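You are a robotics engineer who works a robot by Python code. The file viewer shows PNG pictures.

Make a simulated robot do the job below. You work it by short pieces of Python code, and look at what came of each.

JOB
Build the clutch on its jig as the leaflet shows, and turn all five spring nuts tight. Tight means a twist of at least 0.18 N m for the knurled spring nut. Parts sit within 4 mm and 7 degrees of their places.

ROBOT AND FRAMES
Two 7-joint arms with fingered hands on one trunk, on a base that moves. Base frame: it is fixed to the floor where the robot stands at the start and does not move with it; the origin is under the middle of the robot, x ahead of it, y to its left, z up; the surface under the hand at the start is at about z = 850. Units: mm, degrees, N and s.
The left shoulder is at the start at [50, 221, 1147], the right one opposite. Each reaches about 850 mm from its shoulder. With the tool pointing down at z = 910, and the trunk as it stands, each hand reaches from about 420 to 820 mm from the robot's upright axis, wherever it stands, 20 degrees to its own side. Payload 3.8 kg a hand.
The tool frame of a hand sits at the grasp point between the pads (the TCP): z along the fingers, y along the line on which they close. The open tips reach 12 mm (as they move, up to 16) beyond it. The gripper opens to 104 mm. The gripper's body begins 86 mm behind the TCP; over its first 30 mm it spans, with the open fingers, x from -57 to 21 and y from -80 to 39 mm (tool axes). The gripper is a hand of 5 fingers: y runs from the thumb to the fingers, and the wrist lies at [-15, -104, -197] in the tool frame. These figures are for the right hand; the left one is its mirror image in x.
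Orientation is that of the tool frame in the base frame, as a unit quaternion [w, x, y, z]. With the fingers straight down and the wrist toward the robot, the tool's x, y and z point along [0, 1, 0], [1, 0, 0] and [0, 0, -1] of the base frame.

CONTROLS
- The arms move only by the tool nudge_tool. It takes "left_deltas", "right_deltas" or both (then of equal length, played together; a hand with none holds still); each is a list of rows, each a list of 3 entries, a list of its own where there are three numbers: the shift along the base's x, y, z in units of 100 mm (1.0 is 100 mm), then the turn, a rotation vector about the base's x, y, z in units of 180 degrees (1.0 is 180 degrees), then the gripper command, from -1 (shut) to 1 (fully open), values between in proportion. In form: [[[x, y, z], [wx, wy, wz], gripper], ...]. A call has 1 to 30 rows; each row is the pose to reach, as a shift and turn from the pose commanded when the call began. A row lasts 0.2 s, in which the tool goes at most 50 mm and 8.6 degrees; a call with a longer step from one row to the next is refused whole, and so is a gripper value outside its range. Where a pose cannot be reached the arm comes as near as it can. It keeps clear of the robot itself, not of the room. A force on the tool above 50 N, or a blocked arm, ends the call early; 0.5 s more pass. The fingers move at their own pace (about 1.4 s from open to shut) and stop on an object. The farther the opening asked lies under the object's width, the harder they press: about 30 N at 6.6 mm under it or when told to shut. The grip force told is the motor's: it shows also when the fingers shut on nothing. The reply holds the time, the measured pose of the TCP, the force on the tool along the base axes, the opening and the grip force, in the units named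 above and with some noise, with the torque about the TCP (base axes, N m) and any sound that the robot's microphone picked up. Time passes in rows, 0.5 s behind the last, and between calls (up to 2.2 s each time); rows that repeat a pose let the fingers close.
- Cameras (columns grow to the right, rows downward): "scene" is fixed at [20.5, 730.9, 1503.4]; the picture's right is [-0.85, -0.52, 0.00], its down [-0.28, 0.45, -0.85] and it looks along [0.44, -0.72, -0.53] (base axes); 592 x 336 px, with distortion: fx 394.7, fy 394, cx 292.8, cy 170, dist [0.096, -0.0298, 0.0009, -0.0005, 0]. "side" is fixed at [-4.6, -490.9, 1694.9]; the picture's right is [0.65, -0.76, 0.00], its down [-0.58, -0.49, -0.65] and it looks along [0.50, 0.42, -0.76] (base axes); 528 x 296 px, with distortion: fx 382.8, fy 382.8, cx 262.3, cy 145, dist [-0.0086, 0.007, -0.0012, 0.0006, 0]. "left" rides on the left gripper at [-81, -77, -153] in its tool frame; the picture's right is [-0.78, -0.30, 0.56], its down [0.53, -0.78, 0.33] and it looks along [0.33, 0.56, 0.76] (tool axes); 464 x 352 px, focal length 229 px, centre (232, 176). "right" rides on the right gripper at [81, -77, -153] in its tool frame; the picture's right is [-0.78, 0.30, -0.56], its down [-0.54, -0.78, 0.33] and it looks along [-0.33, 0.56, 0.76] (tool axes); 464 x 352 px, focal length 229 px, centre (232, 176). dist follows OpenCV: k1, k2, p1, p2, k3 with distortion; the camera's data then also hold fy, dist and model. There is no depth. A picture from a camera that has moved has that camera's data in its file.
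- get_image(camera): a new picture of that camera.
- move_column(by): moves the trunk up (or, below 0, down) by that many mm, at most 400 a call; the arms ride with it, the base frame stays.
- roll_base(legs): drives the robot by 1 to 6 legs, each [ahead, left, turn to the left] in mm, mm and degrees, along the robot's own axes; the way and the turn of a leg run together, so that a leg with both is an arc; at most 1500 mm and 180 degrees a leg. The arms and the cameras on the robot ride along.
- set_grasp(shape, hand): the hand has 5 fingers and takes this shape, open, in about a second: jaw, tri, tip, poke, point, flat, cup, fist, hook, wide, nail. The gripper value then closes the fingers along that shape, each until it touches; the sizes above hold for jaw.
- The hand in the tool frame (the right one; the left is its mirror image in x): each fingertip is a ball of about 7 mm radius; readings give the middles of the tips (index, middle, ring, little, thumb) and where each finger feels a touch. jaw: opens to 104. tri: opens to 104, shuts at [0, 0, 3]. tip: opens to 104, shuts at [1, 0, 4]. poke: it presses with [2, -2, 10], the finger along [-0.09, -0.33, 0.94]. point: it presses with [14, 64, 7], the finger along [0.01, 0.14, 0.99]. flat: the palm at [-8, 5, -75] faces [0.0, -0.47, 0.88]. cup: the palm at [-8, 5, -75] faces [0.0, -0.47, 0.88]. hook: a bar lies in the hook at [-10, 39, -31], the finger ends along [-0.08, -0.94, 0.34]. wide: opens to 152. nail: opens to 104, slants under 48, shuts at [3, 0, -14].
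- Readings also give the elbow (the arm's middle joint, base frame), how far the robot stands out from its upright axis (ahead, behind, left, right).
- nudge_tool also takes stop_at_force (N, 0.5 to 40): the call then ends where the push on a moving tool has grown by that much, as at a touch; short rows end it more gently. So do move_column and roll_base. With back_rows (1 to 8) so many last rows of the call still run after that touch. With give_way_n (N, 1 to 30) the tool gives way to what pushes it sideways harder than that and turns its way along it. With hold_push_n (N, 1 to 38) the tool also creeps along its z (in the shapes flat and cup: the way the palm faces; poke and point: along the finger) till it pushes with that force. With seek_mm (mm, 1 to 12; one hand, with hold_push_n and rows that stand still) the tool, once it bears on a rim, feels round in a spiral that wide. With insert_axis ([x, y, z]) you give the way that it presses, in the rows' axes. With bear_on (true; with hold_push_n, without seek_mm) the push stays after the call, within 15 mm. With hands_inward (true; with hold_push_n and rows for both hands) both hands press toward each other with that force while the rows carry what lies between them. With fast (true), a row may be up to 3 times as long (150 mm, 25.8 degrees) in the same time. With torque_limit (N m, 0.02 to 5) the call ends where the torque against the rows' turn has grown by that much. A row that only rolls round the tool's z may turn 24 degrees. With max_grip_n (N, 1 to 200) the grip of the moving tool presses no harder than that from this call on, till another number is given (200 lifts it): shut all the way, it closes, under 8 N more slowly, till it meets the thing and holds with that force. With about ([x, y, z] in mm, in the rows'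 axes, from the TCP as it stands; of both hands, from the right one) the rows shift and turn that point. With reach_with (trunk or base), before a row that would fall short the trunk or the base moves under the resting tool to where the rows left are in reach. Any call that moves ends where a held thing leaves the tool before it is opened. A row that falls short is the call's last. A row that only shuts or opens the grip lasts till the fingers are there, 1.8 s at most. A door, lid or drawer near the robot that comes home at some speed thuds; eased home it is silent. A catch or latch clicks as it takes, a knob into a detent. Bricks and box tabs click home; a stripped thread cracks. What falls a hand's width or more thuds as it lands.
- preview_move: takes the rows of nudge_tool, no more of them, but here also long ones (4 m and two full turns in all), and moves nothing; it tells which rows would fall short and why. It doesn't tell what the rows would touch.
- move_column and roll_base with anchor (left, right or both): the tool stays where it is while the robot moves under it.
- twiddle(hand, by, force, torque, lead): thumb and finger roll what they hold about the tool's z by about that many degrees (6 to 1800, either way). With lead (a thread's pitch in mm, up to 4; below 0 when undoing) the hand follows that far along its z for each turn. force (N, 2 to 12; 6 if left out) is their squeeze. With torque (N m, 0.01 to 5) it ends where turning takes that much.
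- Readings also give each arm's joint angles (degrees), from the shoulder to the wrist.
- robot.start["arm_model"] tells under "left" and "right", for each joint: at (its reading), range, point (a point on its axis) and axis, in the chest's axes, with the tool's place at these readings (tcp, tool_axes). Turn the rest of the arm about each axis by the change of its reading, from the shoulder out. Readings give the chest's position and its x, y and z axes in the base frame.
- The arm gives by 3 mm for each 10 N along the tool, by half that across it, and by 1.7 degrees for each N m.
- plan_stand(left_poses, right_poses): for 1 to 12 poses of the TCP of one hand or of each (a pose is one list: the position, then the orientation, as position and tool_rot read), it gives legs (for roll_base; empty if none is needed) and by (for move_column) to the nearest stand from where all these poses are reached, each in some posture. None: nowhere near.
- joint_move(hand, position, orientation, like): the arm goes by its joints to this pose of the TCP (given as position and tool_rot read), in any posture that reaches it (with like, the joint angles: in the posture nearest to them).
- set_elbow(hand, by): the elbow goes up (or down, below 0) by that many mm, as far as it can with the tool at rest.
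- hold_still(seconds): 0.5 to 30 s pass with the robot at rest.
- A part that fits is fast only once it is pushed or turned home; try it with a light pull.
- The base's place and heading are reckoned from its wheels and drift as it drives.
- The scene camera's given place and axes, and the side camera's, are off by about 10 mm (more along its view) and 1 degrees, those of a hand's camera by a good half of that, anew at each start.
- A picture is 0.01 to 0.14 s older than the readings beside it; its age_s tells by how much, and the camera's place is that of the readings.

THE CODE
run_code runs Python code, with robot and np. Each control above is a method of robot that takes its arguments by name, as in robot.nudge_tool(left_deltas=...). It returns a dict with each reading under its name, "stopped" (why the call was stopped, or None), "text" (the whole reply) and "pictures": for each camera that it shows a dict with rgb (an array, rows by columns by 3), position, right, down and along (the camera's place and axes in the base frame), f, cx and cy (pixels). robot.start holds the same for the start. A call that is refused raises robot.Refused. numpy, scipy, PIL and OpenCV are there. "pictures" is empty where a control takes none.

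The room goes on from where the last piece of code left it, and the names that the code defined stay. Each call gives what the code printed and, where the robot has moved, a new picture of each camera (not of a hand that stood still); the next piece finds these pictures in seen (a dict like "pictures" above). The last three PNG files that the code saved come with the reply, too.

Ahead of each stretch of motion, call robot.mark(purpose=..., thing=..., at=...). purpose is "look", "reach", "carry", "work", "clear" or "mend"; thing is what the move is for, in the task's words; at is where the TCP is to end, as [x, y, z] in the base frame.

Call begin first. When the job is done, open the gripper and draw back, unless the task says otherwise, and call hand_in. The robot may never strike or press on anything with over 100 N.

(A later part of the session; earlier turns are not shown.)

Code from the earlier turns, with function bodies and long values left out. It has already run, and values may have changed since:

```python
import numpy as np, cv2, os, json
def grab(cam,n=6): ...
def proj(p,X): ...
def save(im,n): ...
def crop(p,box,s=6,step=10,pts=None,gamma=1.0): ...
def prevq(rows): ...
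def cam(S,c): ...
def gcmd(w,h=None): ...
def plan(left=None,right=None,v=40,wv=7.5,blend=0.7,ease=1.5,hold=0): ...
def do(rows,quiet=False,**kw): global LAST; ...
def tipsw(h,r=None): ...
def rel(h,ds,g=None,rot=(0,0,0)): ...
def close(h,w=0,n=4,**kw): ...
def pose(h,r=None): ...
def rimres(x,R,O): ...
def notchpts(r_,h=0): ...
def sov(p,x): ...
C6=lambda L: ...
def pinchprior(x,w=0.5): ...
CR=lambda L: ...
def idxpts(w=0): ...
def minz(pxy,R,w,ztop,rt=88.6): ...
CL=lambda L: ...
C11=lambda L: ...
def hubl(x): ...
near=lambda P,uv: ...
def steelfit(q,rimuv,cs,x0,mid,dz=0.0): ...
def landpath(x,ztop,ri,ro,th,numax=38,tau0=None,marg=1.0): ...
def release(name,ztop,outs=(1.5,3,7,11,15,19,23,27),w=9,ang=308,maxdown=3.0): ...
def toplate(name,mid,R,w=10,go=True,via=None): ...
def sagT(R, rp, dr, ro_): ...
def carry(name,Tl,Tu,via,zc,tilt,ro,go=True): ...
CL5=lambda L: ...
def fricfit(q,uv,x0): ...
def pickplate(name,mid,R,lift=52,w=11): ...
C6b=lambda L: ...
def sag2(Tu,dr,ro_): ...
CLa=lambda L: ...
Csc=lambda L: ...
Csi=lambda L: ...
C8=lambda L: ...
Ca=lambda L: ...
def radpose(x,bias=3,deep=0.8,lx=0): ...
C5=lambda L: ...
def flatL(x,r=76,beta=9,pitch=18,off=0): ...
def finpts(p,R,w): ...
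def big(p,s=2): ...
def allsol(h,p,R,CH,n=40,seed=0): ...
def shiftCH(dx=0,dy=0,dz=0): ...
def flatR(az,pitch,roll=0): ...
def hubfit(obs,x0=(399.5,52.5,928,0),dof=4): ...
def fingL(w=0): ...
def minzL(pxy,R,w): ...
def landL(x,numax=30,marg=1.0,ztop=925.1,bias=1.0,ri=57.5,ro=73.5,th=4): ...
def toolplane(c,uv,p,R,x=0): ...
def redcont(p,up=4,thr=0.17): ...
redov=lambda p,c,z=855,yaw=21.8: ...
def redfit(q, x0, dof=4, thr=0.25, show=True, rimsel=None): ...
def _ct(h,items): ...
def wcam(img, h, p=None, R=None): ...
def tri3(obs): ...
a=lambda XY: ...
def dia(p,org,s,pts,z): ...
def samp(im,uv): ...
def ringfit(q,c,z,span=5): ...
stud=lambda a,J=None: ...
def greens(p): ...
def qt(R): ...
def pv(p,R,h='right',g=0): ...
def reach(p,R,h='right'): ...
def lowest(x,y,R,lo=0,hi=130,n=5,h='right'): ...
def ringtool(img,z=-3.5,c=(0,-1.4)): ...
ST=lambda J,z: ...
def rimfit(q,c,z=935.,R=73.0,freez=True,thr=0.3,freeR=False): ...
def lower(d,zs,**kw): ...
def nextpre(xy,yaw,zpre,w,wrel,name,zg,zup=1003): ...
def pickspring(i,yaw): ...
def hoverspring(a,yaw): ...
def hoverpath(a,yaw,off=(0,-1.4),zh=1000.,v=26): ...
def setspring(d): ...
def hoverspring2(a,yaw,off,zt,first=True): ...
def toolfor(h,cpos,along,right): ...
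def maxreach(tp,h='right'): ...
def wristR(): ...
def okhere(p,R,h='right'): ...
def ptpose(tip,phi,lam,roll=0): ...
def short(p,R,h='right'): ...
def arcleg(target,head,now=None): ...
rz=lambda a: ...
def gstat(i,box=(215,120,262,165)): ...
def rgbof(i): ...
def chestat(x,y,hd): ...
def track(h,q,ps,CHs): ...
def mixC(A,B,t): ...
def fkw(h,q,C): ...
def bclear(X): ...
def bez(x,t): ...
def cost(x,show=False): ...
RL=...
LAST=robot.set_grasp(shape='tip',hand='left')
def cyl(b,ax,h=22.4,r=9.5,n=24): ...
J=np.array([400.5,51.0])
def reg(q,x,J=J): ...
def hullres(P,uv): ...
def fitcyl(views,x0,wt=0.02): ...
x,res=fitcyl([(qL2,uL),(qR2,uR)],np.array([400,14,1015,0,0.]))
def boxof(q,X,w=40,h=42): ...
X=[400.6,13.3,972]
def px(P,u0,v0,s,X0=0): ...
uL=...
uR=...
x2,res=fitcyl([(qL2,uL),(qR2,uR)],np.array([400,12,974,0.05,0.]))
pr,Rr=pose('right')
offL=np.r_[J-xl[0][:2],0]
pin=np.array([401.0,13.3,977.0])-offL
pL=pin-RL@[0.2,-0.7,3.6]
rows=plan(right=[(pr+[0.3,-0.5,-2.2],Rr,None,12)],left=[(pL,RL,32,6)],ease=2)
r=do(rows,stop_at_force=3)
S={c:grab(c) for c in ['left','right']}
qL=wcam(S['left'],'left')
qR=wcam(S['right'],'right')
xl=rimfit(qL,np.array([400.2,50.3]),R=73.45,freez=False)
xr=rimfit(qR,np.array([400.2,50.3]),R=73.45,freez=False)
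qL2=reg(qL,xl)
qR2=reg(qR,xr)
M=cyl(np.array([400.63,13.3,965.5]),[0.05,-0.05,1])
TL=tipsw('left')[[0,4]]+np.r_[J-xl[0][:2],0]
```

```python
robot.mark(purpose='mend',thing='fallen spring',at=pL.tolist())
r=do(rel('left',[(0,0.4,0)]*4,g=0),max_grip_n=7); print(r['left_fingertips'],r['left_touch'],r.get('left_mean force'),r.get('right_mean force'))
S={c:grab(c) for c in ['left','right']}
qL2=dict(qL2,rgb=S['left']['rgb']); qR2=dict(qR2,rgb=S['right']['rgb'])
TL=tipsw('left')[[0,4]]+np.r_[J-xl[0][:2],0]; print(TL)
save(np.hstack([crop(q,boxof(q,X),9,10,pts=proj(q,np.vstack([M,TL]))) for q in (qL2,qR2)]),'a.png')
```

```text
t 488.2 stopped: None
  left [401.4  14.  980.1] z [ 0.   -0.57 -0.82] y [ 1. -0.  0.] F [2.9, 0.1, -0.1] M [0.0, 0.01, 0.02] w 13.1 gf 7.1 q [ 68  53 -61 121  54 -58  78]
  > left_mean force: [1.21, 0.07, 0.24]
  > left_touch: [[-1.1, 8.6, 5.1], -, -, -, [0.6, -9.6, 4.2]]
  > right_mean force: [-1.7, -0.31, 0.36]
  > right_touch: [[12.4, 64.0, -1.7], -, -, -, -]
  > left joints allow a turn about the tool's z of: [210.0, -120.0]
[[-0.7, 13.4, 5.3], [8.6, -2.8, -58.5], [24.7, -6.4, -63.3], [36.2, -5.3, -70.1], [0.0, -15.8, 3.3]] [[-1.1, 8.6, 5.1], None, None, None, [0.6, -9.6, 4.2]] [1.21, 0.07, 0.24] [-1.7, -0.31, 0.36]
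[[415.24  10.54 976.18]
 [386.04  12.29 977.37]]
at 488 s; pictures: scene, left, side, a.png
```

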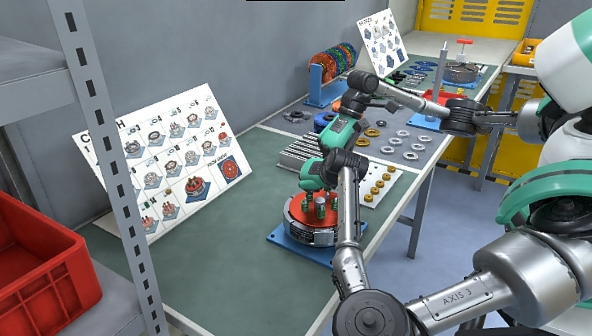

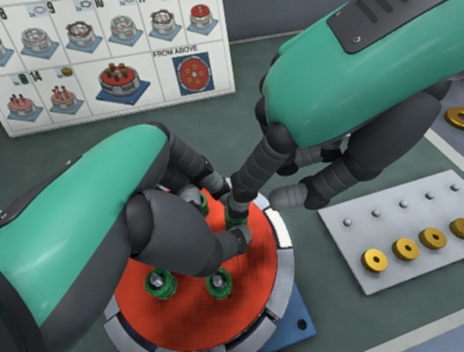

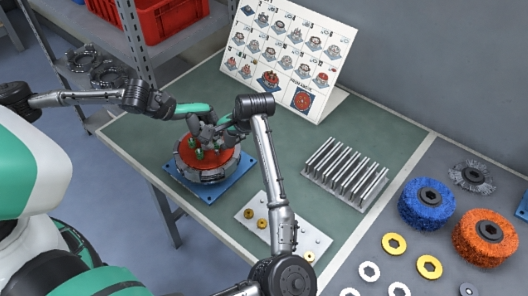

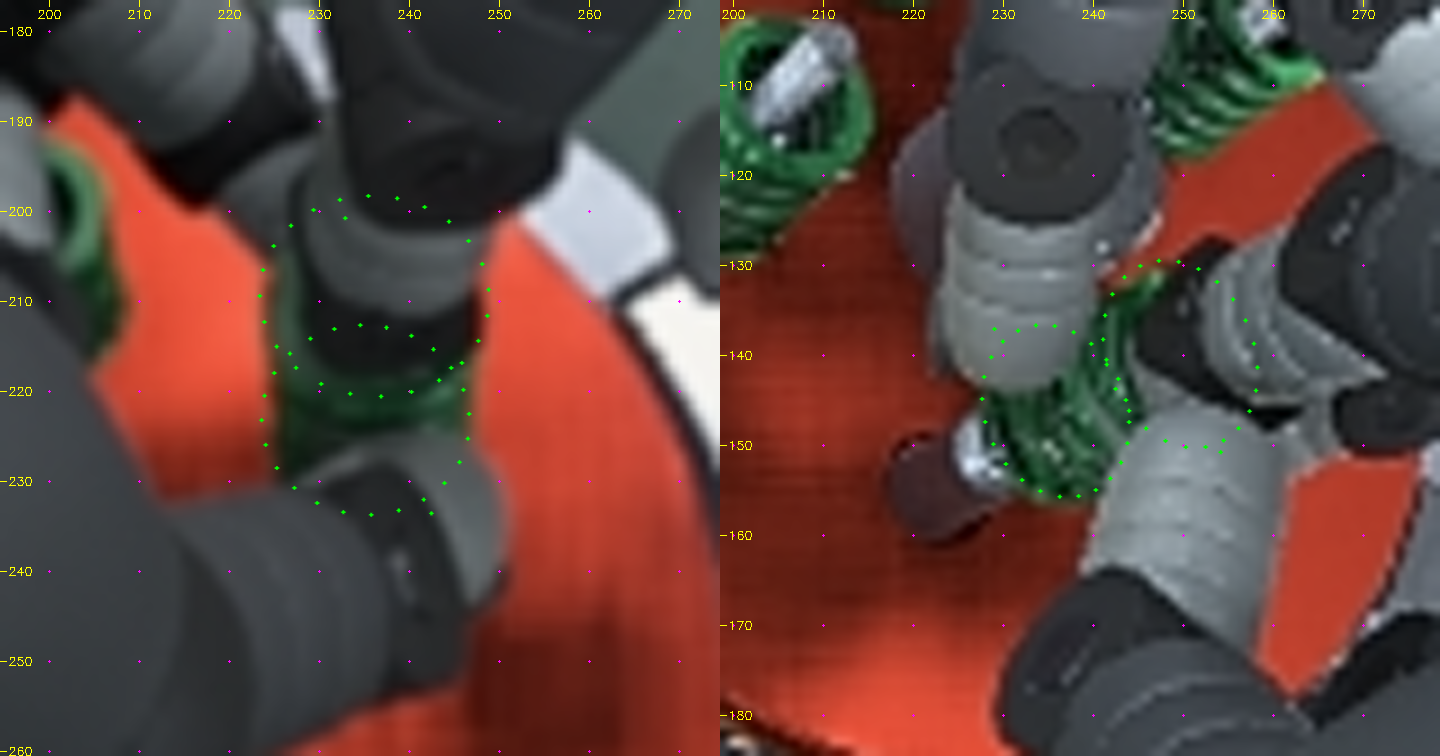

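```python
r=do(rel('left',[(0,0,0)]*2,g=0),max_grip_n=15); print(r['left_fingertips'][0],r['left_fingertips'][4])
pr,Rr=pose('right'); robot.mark(purpose='mend',thing='fallen spring',at=(pr+[0,0,6]).tolist())
n=6
rows={**rel('left',[(0,0,-0.7*i) for i in range(1,n+1)],g=0),**rel('right',[(0.03*i,-0.04*i,1.0*i) for i in range(1,n+1)])}
r=do(rows,stop_at_force=16); print(r['left_fingertips'][0],r['left_fingertips'][4],r['right_fingertips'][0])
S={c:grab(c) for c in ['left','right']}
qL2=reg(wcam(S['left'],'left'),xl); qR2=reg(wcam(S['right'],'right'),xr)
save(np.hstack([crop(q,boxof(q,X),9,10,pts=proj(q,np.vstack([M]))) for q in (qL2,qR2)]),'a.png')
```

```text
t 489.1 stopped: None
  left [401.4  14.2 980. ] z [ 0.   -0.57 -0.82] y [1. 0. 0.] F [1.8, 1.6, -0.2] M [-0.01, 0.0, 0.03] w 12.0 gf 15.3 q [ 68  53 -61 121  54 -58  78]
  > left_mean force: [1.74, 0.09, 0.07]
  > left_touch: [[-0.6, 10.1, 5.0], -, -, -, [-0.4, -9.8, 3.0]]
  > right_mean force: [-1.59, -0.13, 0.59]
  > right_touch: [[11.6, 63.9, -1.8], -, -, -, -]
  > left joints allow a turn about the tool's z of: [210.0, -120.0]
[-0.7, 13.4, 5.3] [0.5, -14.8, 3.0]
t 491.2 stopped: stopped in row 6 (left hand): the force on the tool changed by as much as was asked (hand on the other arm); the commanded pose now lies on the row's line, as far along as the tool got
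  left [398.9   6.4 978.7] z [-0.01 -0.58 -0.81] y [ 1.   -0.01  0.  ] F [1.7, -6.2, 0.8] M [0.04, 0.02, -0.01] w 7.6 gf 15.1 q [ 67  52 -61 121  54 -58  79]
  right [397.7 -50.7 991.7] z [-0.03 -0.14 -0.99] y [ 0.24  0.96 -0.14] F [-1.5, 5.9, -1.3] M [-0.08, 0.02, 0.12] w 0.1 gf 0.1 q [ 75  26 -52  93  78 -89 -19]
  > left_touch: [[-3.4, 8.9, -18.0], -, -, -, -]
  > right_touch: [[13.7, 64.9, -3.0], -, -, -, -]
  > left joints allow a turn about the tool's z of: [40.0, -120.0]
  > right joints allow a turn about the tool's z of: [190.0, -80.0]
  > stopped in row 6 (left hand): the force on the tool changed by as much as was asked (hand on the other arm); the commanded pose now lies on the row's line, as far along as the tool got
[-4.0, 2.8, 2.1] [-4.9, -3.9, -0.3] [14.4, 68.6, -2.4]
at 491 s; pictures: scene, right, left, side, a.png
```

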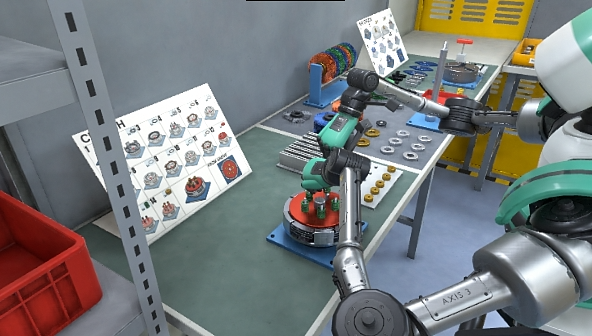

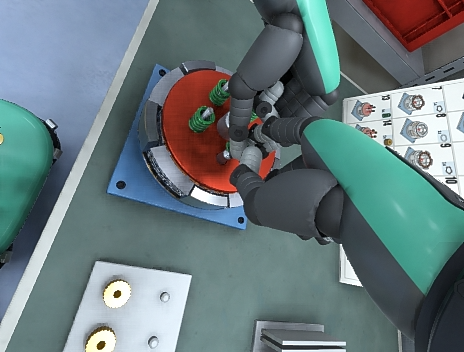

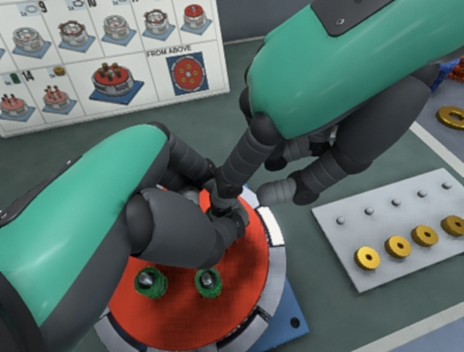

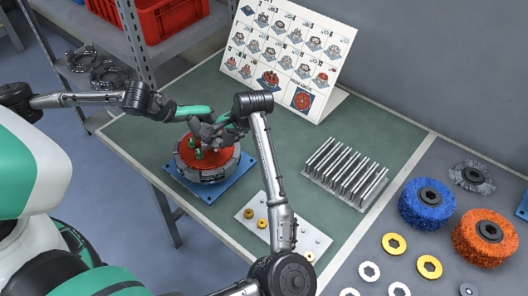

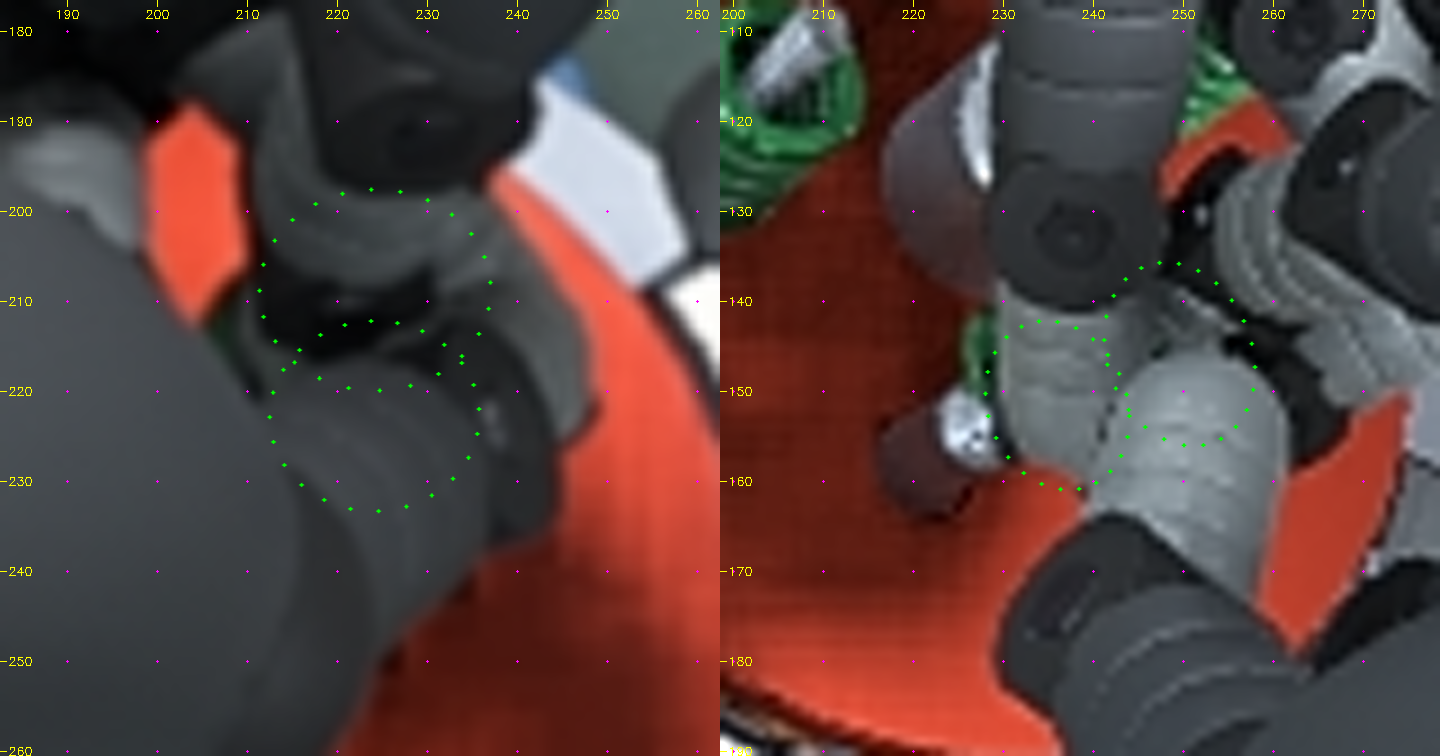

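```python
print(tipsw('left')[[0,4]],tipsw('right')[[0,4]]); pr,Rr=pose('right'); pl,Rl=pose('left')
print('rt',pr+Rr@LAST['right_touch'][0],'lt',pl+Rl@LAST['left_touch'][0])
Sd=grab('side',8); Sc=grab('scene',8)
save(np.hstack([crop(Sd,(180,105,240,170),12,10,gamma=0.7),crop(Sc,(290,160,350,225),12,10,gamma=0.7)]),'a.png')
save(np.hstack([crop(qL2,(185,180,265,264),9,10,gamma=0.5),crop(qR2,(205,110,285,194),9,10,gamma=0.5)]),'b.png')
```

```text
[[401.64   1.89 979.32]
 [394.94   2.63 981.78]] [[ 400.58   19.    984.41]
 [ 390.25  -12.93 1013.91]]
rt [400.38  15.36 985.53] lt [407.85  13.97 995.35]
at 491 s; pictures: a.png, b.png
```

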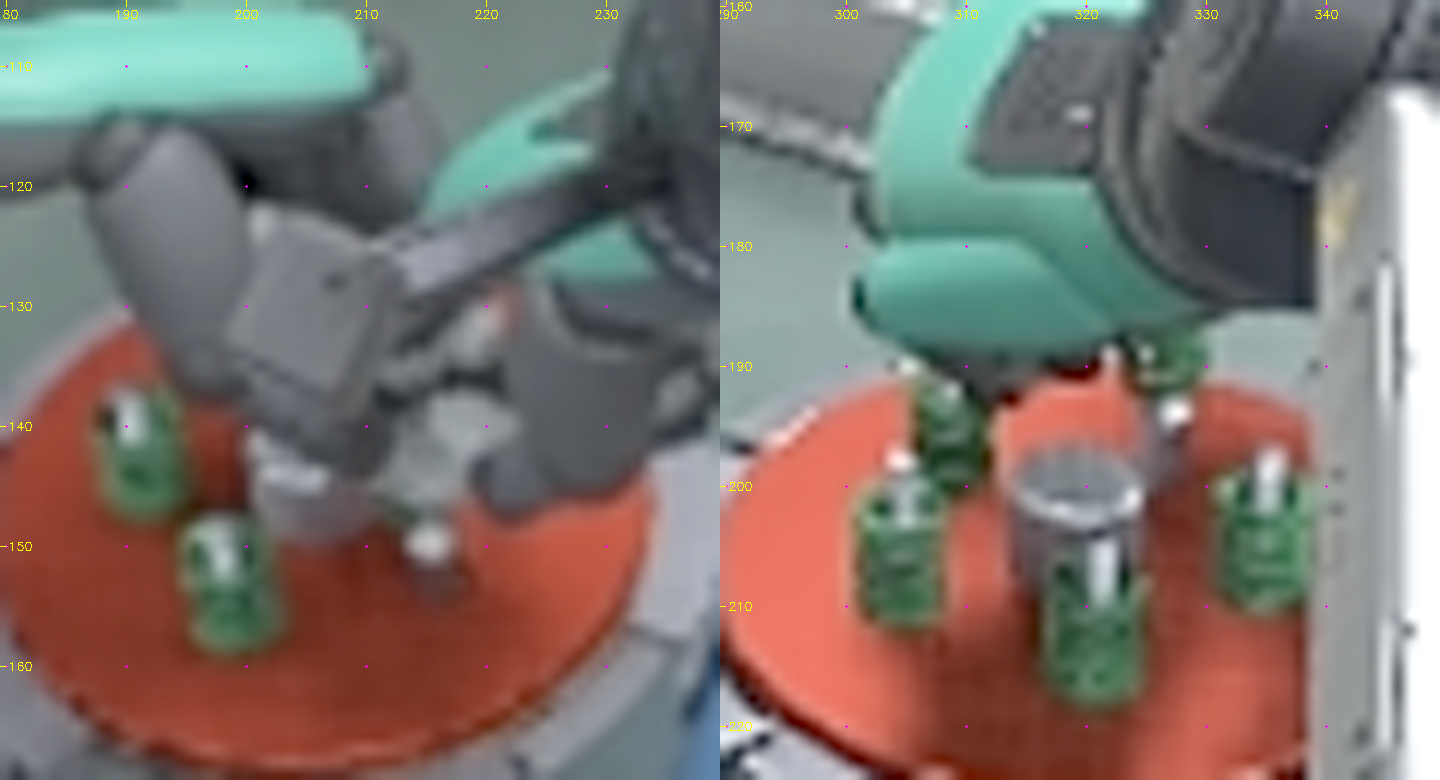

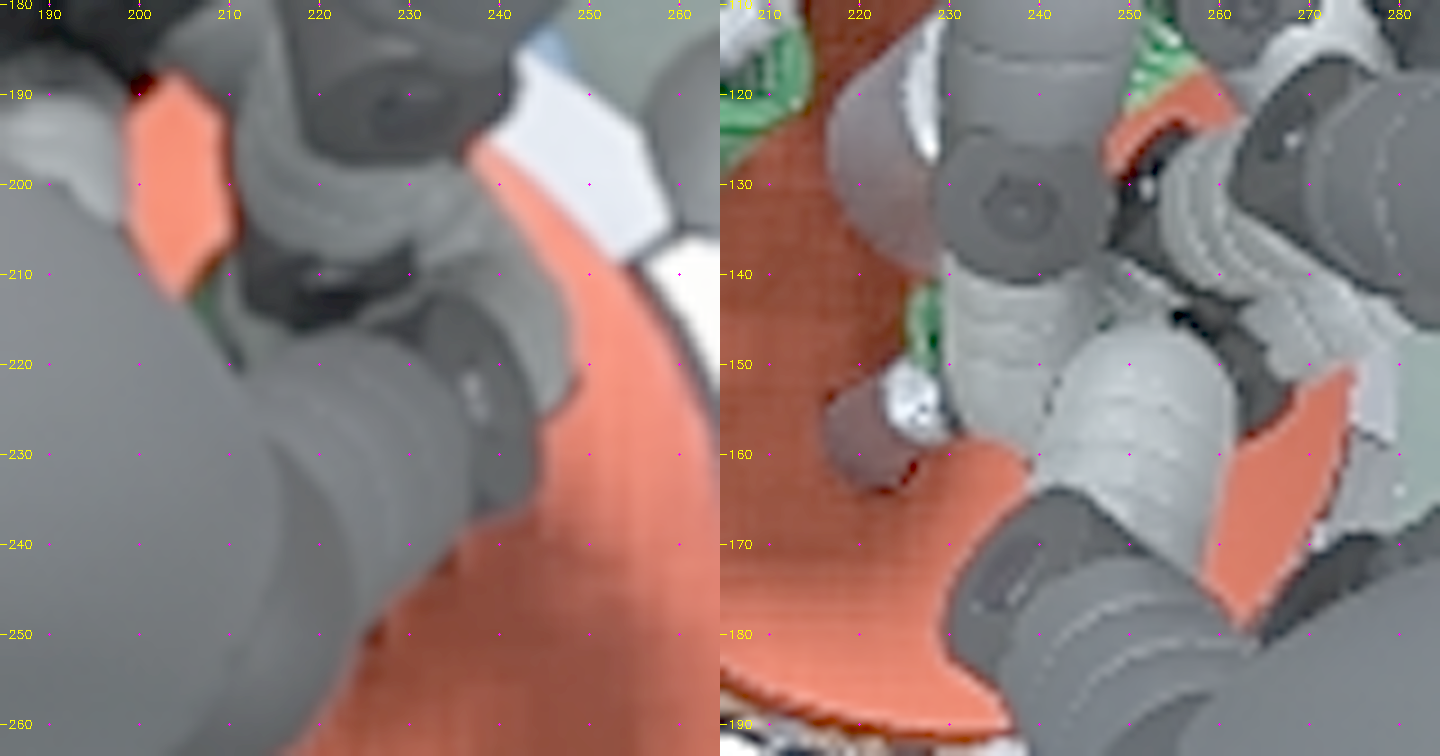

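```python
qS=cam({'scene':Sc,'side':Sd},'scene'); qD=cam({'scene':Sc,'side':Sd},'side')
M2=cyl(np.array([400.63,16.3,951.5]),[0,0,1])
Mo=np.vstack([ST(J,970.5),ST(J,948.5)])
save(np.vstack([np.hstack([crop(qL2,(185,180,265,250),9,10,gamma=0.6,pts=proj(qL2,M2)),crop(qR2,(205,110,285,180),9,10,gamma=0.6,pts=proj(qR2,M2))]),np.hstack([crop(qD,(185,120,245,170),12,10,gamma=0.8,pts=proj(qD,np.vstack([M2,Mo]))),crop(qS,(290,170,350,220),12,10,gamma=0.8,pts=proj(qS,np.vstack([M2,Mo])))])]),'a.png')
```

```text
at 491 s; pictures: a.png
```

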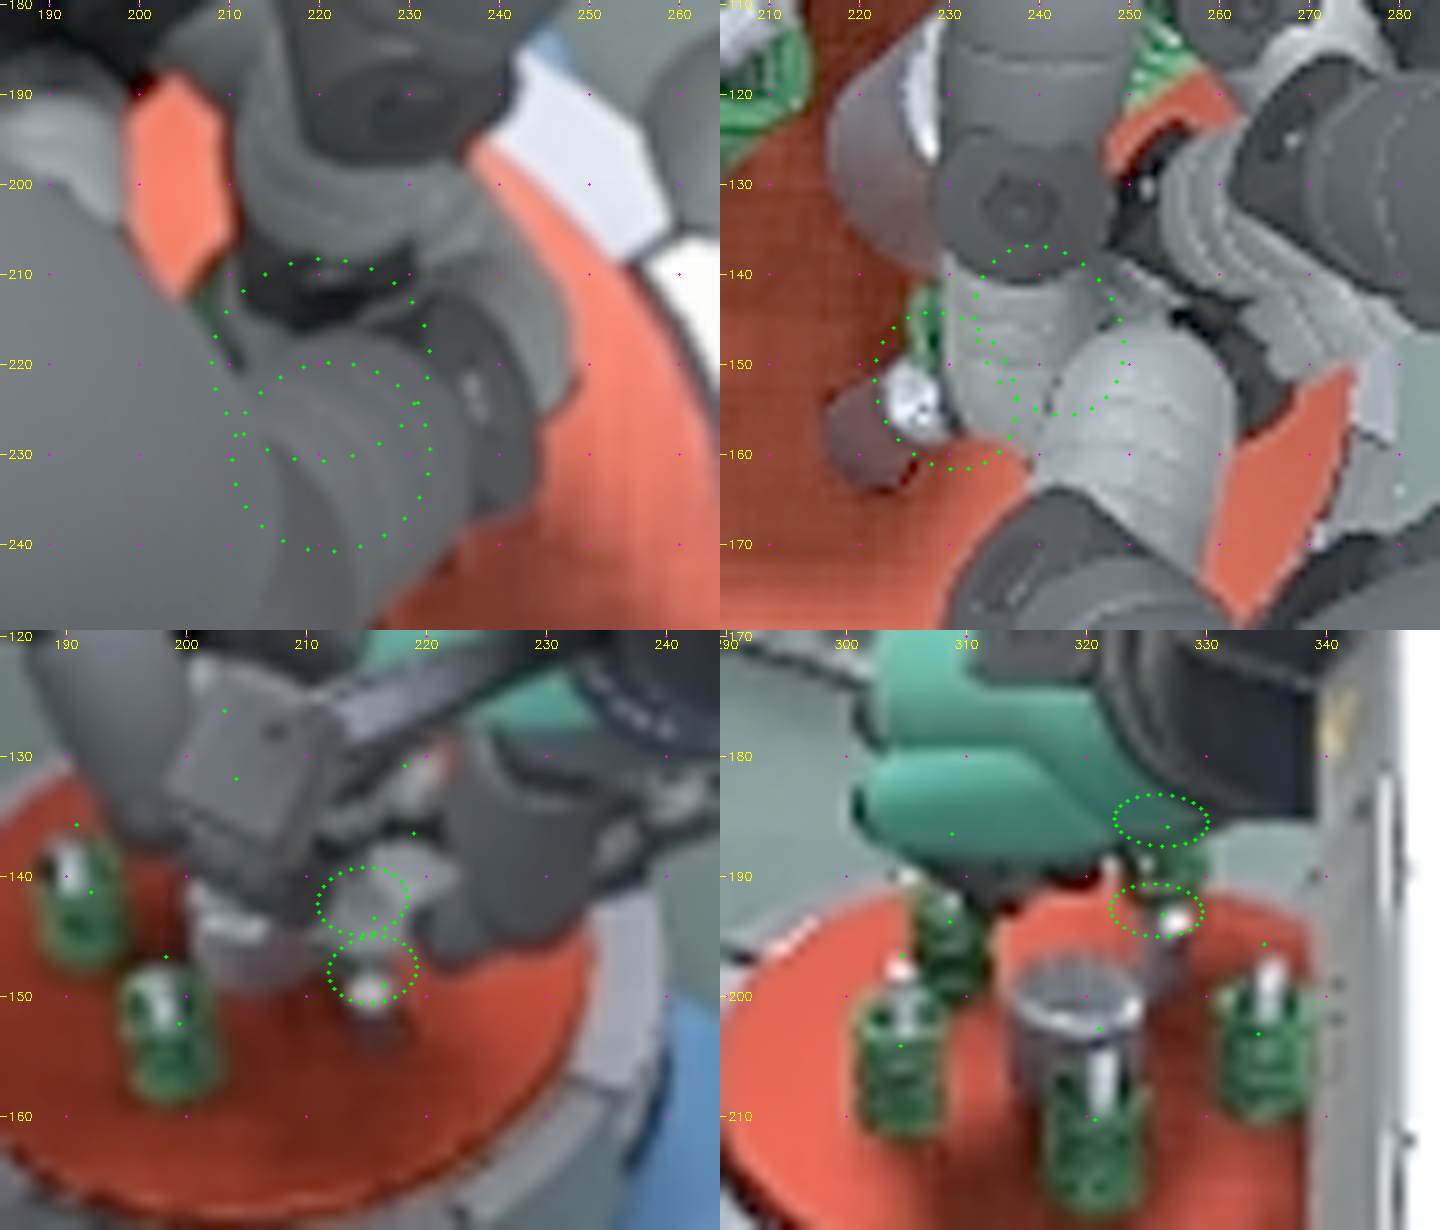

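```python
robot.mark(purpose='mend',thing='fallen spring',at=[401,14,980])
r=do({'left_deltas':[[[0,0,0.01*z],[0,0,0],gcmd(w,'left')] for z,w in ((1,14),(2,22),(3,30),(3,34),(3,34))]}); print(r['left_fingertips'][0],r['left_fingertips'][4],r['right_fingertips'][0],r['right_touch'],r['right_position'])
S={c:grab(c) for c in ['left','right','side','scene']}
qL2=reg(wcam(S['left'],'left'),xl); qR2=reg(wcam(S['right'],'right'),xr); qS=cam(S,'scene'); qD=cam(S,'side')
def quad(M2,g=0.7):
    X=[400.6,13.3,965]
    return np.vstack([np.hstack([crop(q,boxof(q,X,40,35),9,10,gamma=g,pts=proj(q,M2)) for q in (qL2,qR2)]),np.hstack([crop(qD,(185,120,245,170),12,10,gamma=0.8),crop(qS,(290,170,350,220),12,10,gamma=0.8)])])
save(quad(cyl(np.array([400.63,13.3,960]),[0,0,1])),'a.png')
```

```text
t 493.1 stopped: None
  left [399.6  10.6 982.3] z [-0.   -0.58 -0.82] y [ 1.   -0.01  0.01] F [-0.5, -0.2, -0.5] M [0.01, 0.0, -0.02] w 35.2 gf 0.1 q [ 68  52 -61 121  54 -58  79]
  > left_mean force: [0.09, 0.02, -0.03]
  > right_mean force: [-0.34, 2.08, -0.35]
  > right_touch: [[11.9, 57.9, 1.8], -, -, -, -]
  > left joints allow a turn about the tool's z of: [210.0, -120.0]
[0.5, 25.6, 4.2] [0.2, -24.5, 3.1] [11.6, 57.5, 2.1] [[11.9, 57.9, 1.8], None, None, None, None] [399.5, -52.9, 990.9]
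at 493 s; pictures: scene, right, left, side, a.png
```

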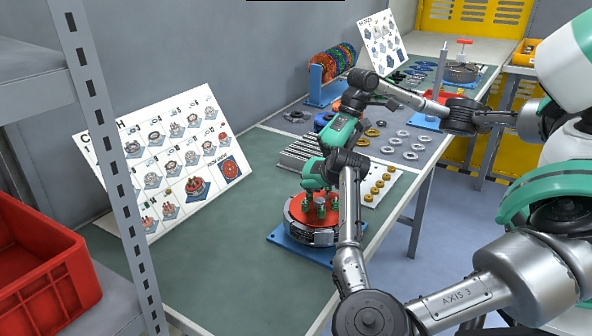

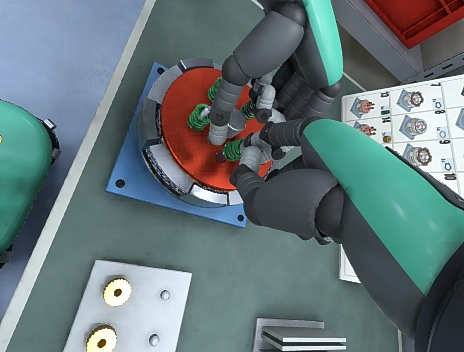

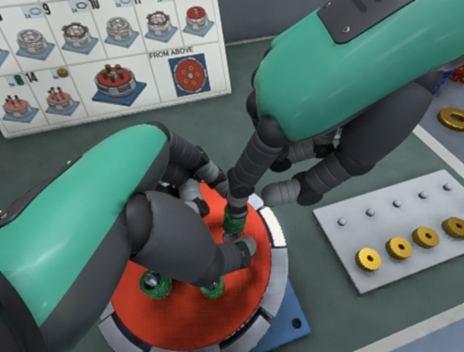

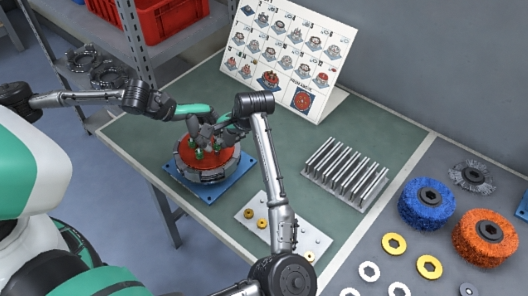

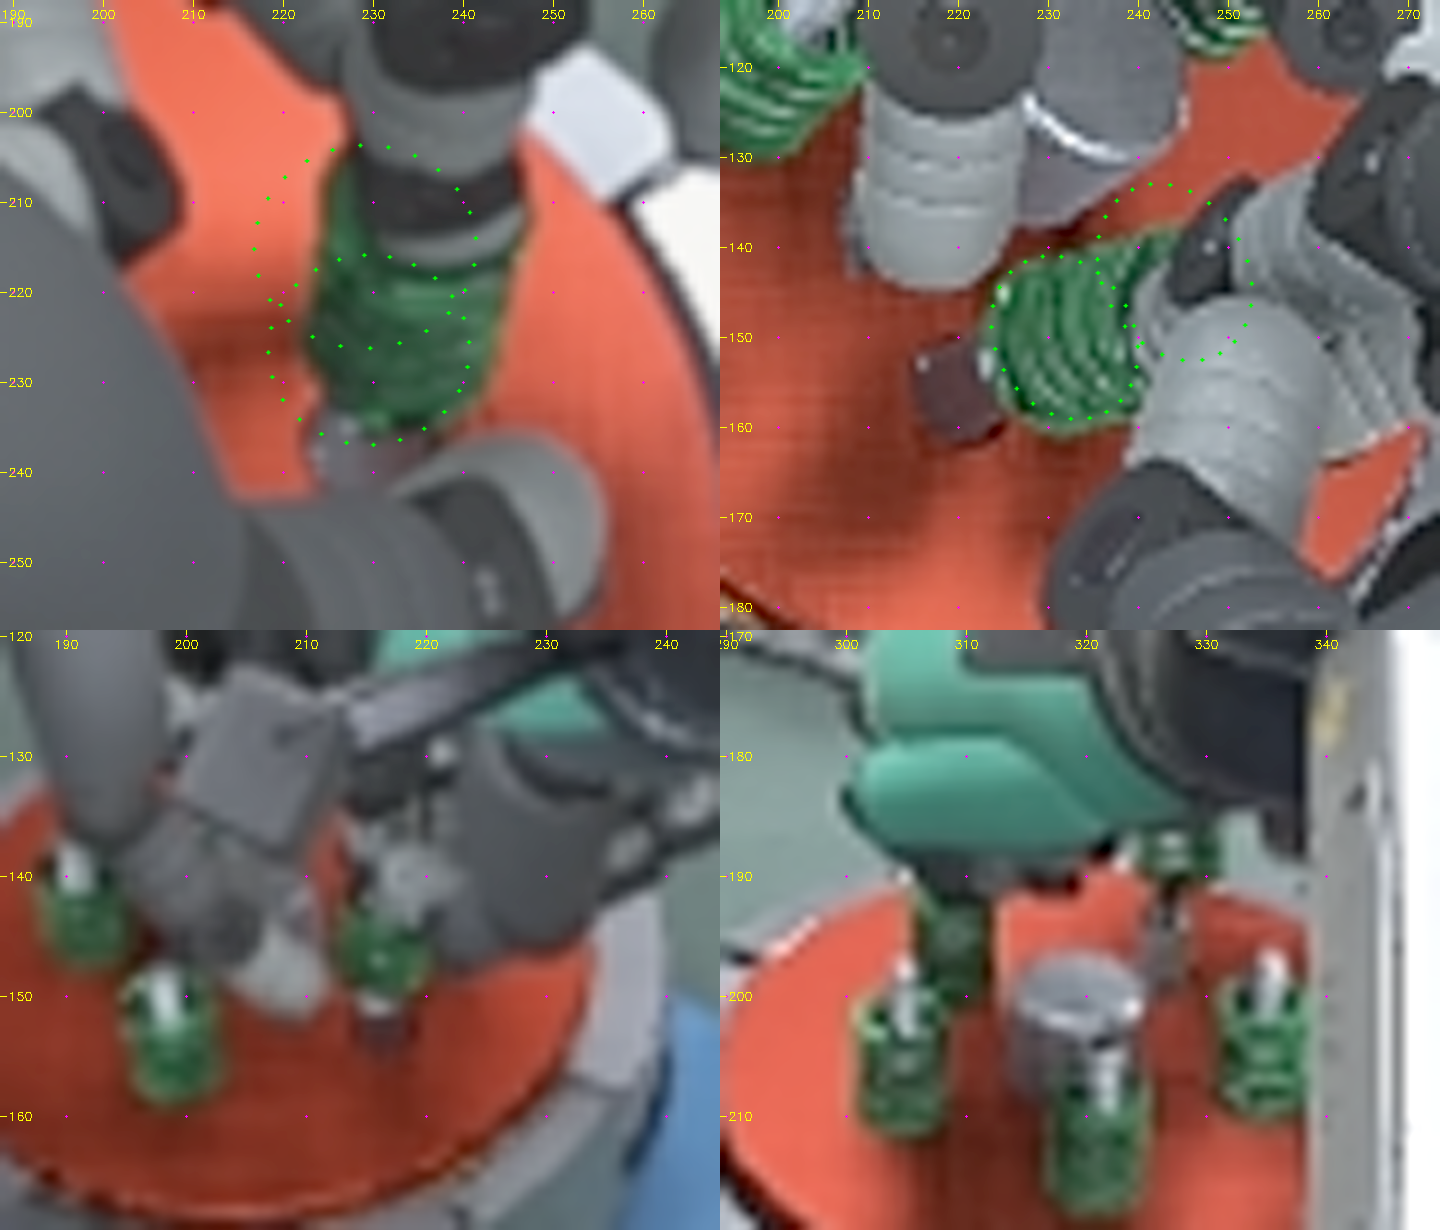

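```python
uL=px([(330,170),(318,220),(312,280),(302,330),(308,370),(360,428),(400,433),(450,420),(480,395),(500,350),(515,290),(528,225)],189,188,9)
uR=px([(1170,230),(1120,240),(1060,252),(1015,275),(990,310),(982,345),(990,390),(1020,425),(1060,437),(1110,428)],194,113,9,720)
xl=rimfit(wcam(S['left'],'left'),np.array([400.2,50.3]),R=73.45,freez=False); xr=rimfit(wcam(S['right'],'right'),np.array([400.2,50.3]),R=73.45,freez=False); print(xl,xr)
qL2=reg(wcam(S['left'],'left'),xl); qR2=reg(wcam(S['right'],'right'),xr)
x3,res=fitcyl([(qL2,uL),(qR2,uR)],np.array([400,12,961,0.05,-0.2])); print(np.round(x3,2),np.degrees(x3[3:]),res)
offL=np.r_[J-xl[0][:2],0]; print(tipsw('left')[[0,4]]+offL, tipsw('right')[0]+np.r_[J-xr[0][:2],0])
save(quad(cyl(x3[:3],[x3[3],x3[4],1])),'a.png')
```

```text
(array([400.09,  51.03, 935.  ,  73.45]), 228, 0.37) (array([401.35,  50.5 , 935.  ,  73.45]), 181, 0.2)
[400.12  10.24 960.5    0.06  -0.13] [ 3.61 -7.65] [-0.3 -0.5 -0.7 -0.4 -0.3  0.3 -0.1 -0.3 -0.3 -0.1 -0.4 -0.7 -0.2 -0.2  0.8  0.2 -0.3 -0.2  0.1  0.  -0.1 -0.1  0.   0.1]
[[425.61   8.32 978.73]
 [375.51   9.15 979.52]] [402.09   5.3  980.71]
at 493 s; pictures: a.png
```

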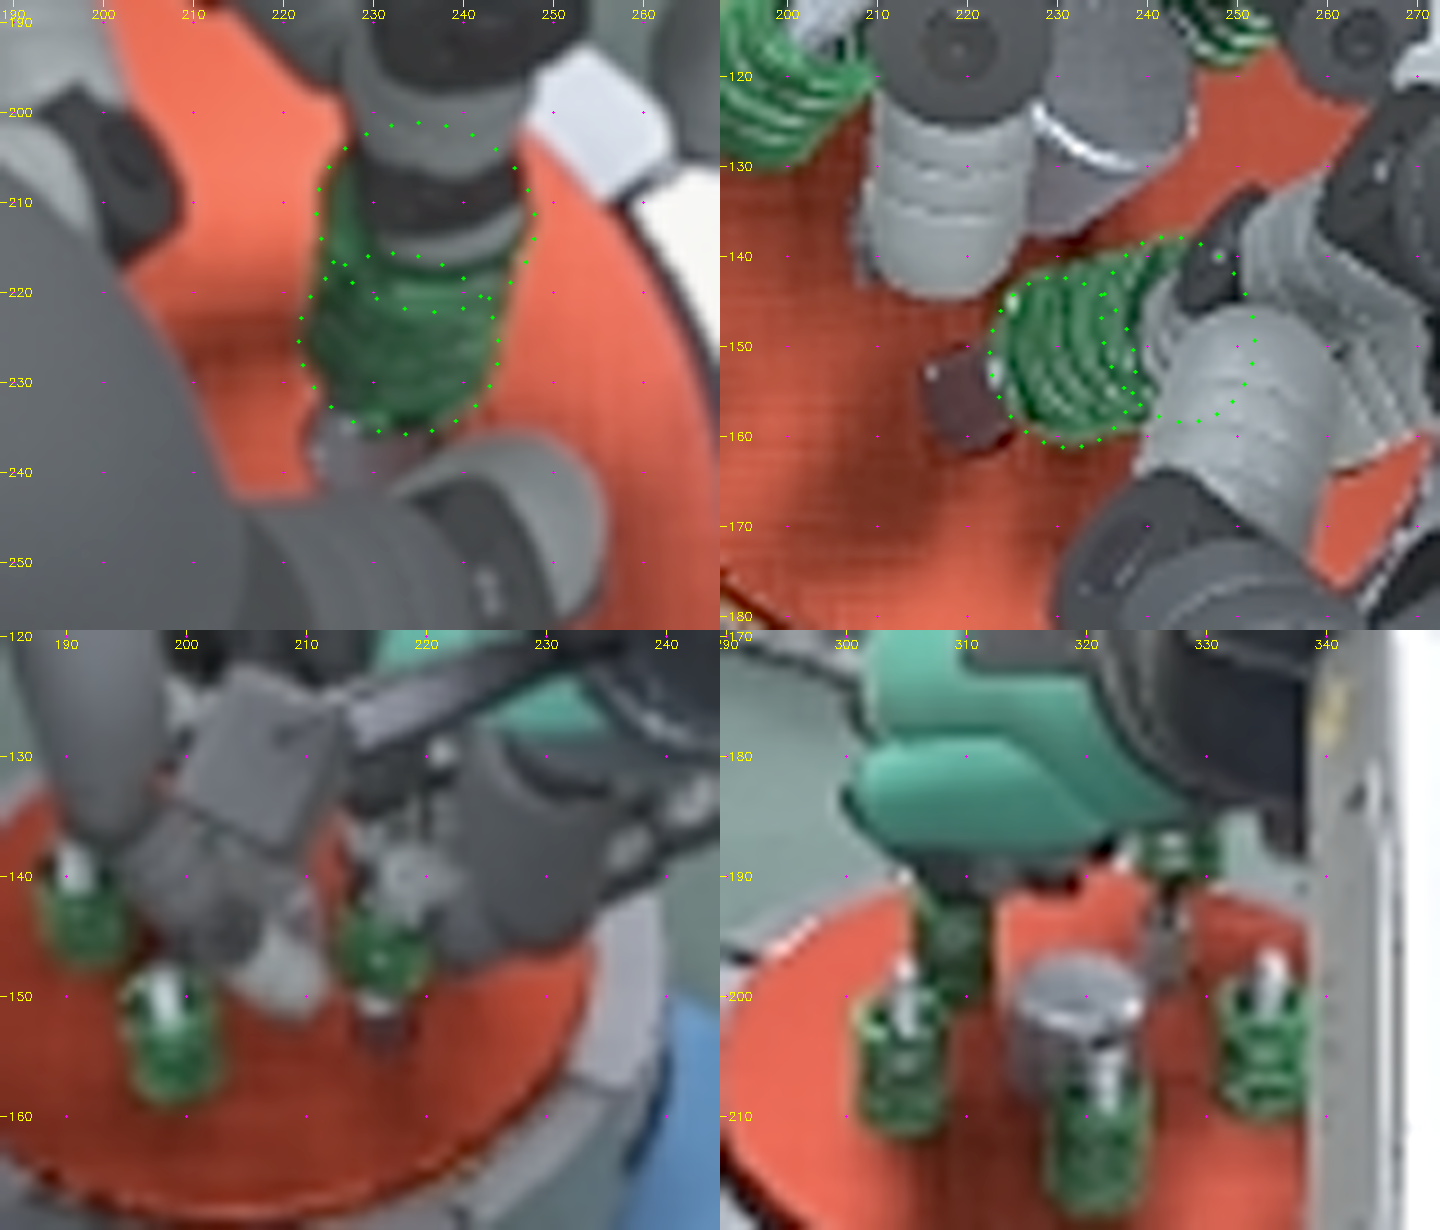

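```python
pl,Rl=pose('left'); robot.mark(purpose='mend',thing='fallen spring',at=(pl+[0,1,-8]).tolist())
r=do({'left_deltas':[[[0.002*k,0.01*k,-0.075*k],[0,0,0],gcmd(w,'left')] for k,w in ((0.35,33),(0.75,30),(1,28),(1,26),(1,26))]},quiet=True)
print(tipsw('left')[[0,4]]+offL)
r=close('left',0,3,max_grip_n=6); print(r['left_fingertips'][0],r['left_fingertips'][4],r['right_fingertips'][0],tipsw('left')[[0,4]]+offL)
S={c:grab(c) for c in ['left','right','side','scene']}
qL2=reg(wcam(S['left'],'left'),xl); qR2=reg(wcam(S['right'],'right'),xr); qS=cam(S,'scene'); qD=cam(S,'side')
save(quad(cyl(x3[:3],[x3[3],x3[4],1])),'a.png')
```

```text
[[419.58   8.14 971.83]
 [380.31  11.2  971.32]]
t 496.3 stopped: None
  left [399.4  12.  974.7] z [-0.   -0.58 -0.82] y [ 1.   -0.01  0.01] F [0.6, -1.5, 0.1] M [-0.02, -0.02, -0.03] w 13.0 gf 6.4 q [ 67  52 -61 121  54 -57  79]
  > left_mean force: [0.42, -0.45, 0.06]
  > left_touch: [[0.2, 8.7, 2.0], -, -, -, [1.1, -8.6, 2.1]]
  > right_mean force: [-0.37, -0.41, -0.11]
  > right_touch: [[14.4, 63.8, -1.1], -, -, -, -]
  > left joints allow a turn about the tool's z of: [40.0, -120.0]
[-1.1, 12.2, 3.9] [-0.3, -14.2, 2.9] [13.8, 63.4, -0.9] [[411.99   8.71 972.23]
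 [385.6   10.17 972.43]]
at 496 s; pictures: scene, left, side, a.png
```

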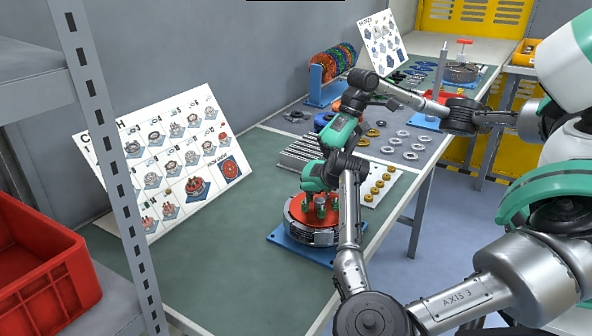

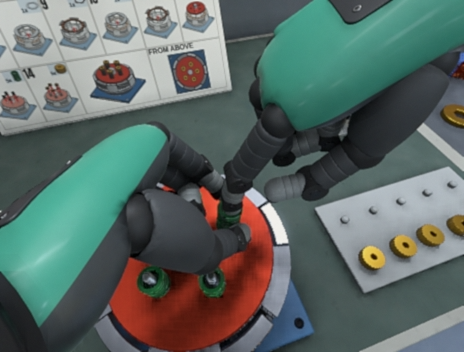

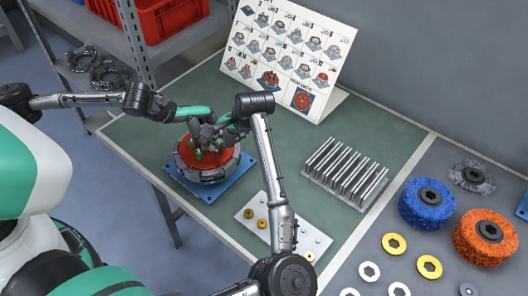

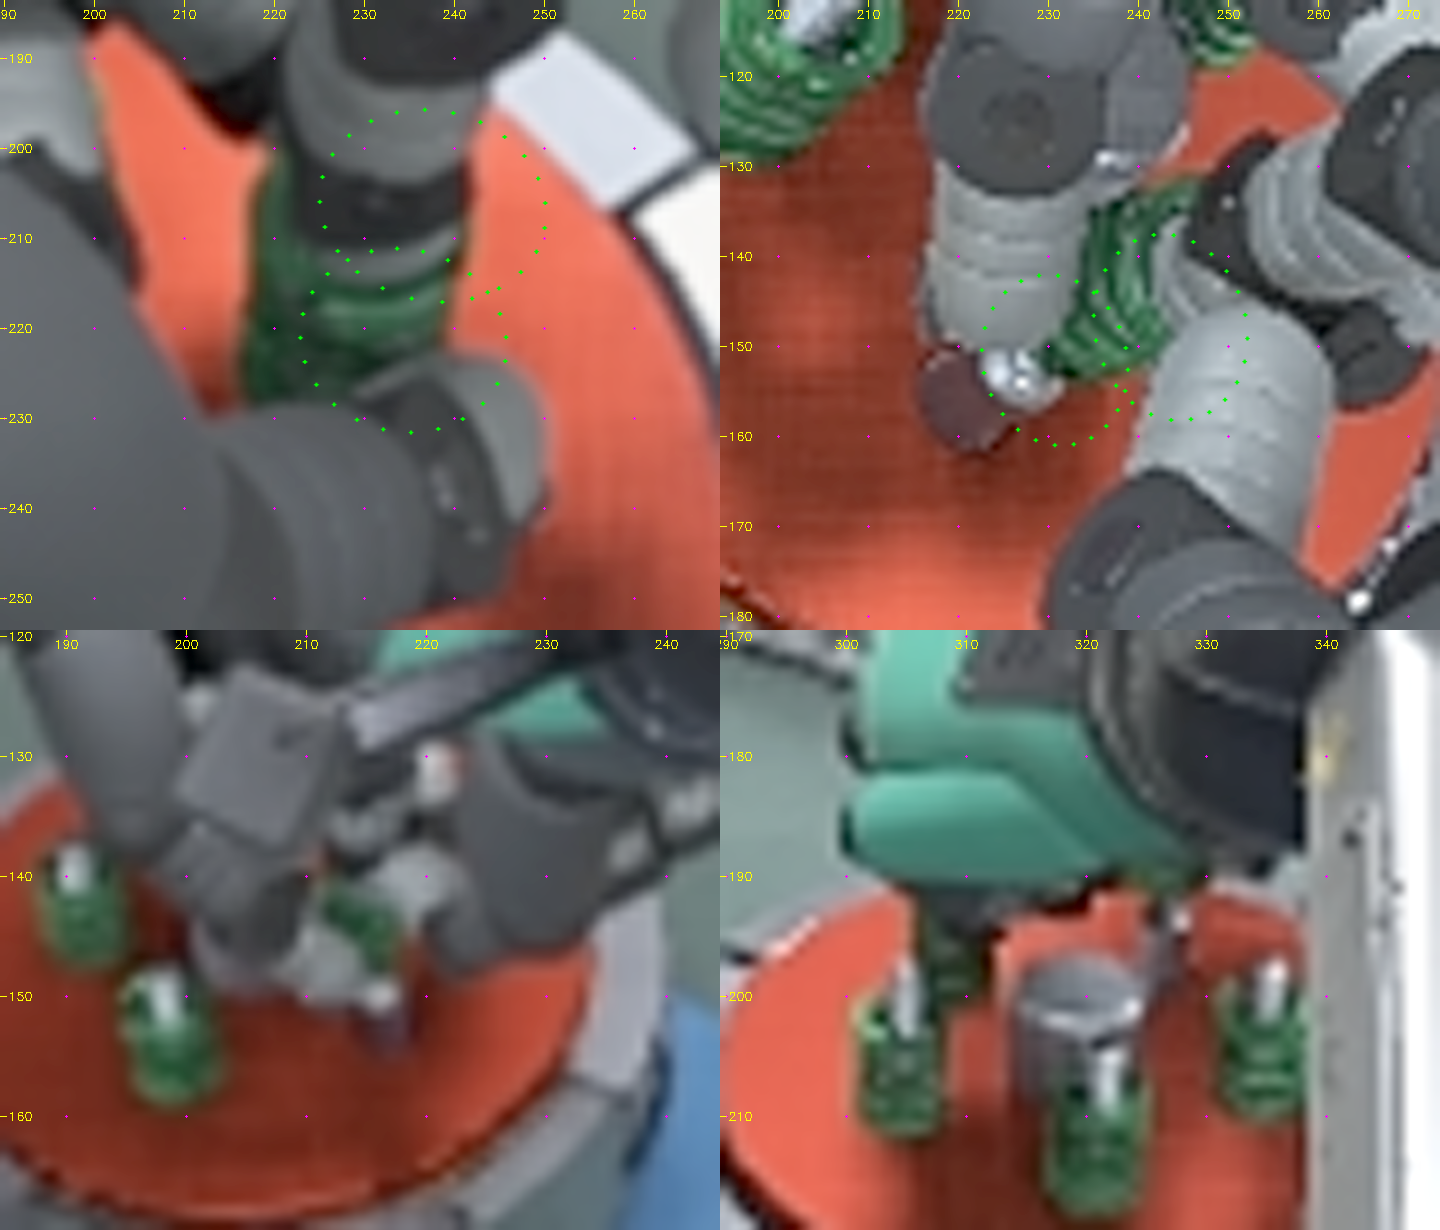

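```python
pl,Rl=pose('left'); robot.mark(purpose='mend',thing='fallen spring',at=(pl+[0,4,0]).tolist())
r=do({'left_deltas':[[[0.01*k,0.037*k,-0.005*k],[0,0,0],gcmd(w,'left')] for k,w in ((0,22),(0.3,23),(0.8,23),(1,23),(1,23))]})
print(r['right_fingertips'][0],tipsw('left')[[0,4]]+offL)
S={c:grab(c) for c in ['left','right','side','scene']}
qL2=reg(wcam(S['left'],'left'),xl); qR2=reg(wcam(S['right'],'right'),xr); qS=cam(S,'scene'); qD=cam(S,'side')
save(quad(np.vstack([cyl(np.array([400.6,13.3,961]),[0,0,1]),tipsw('left')[[0,4]]+offL])),'a.png')
```

```text
t 498.4 stopped: None
  left [399.7  14.4 973.1] z [-0.   -0.58 -0.82] y [ 1.   -0.01  0.01] F [-0.5, -0.4, -0.8] M [0.01, 0.03, 0.01] w 22.6 gf 0.1 q [ 66  53 -61 121  54 -57  78]
  > right_touch: [[13.6, 64.3, -0.9], -, -, -, -]
  > left joints allow a turn about the tool's z of: [40.0, -120.0]
[13.1, 63.2, -0.2] [[418.2   11.68 969.98]
 [381.71  12.92 971.07]]
at 498 s; pictures: scene, left, side, a.png
```

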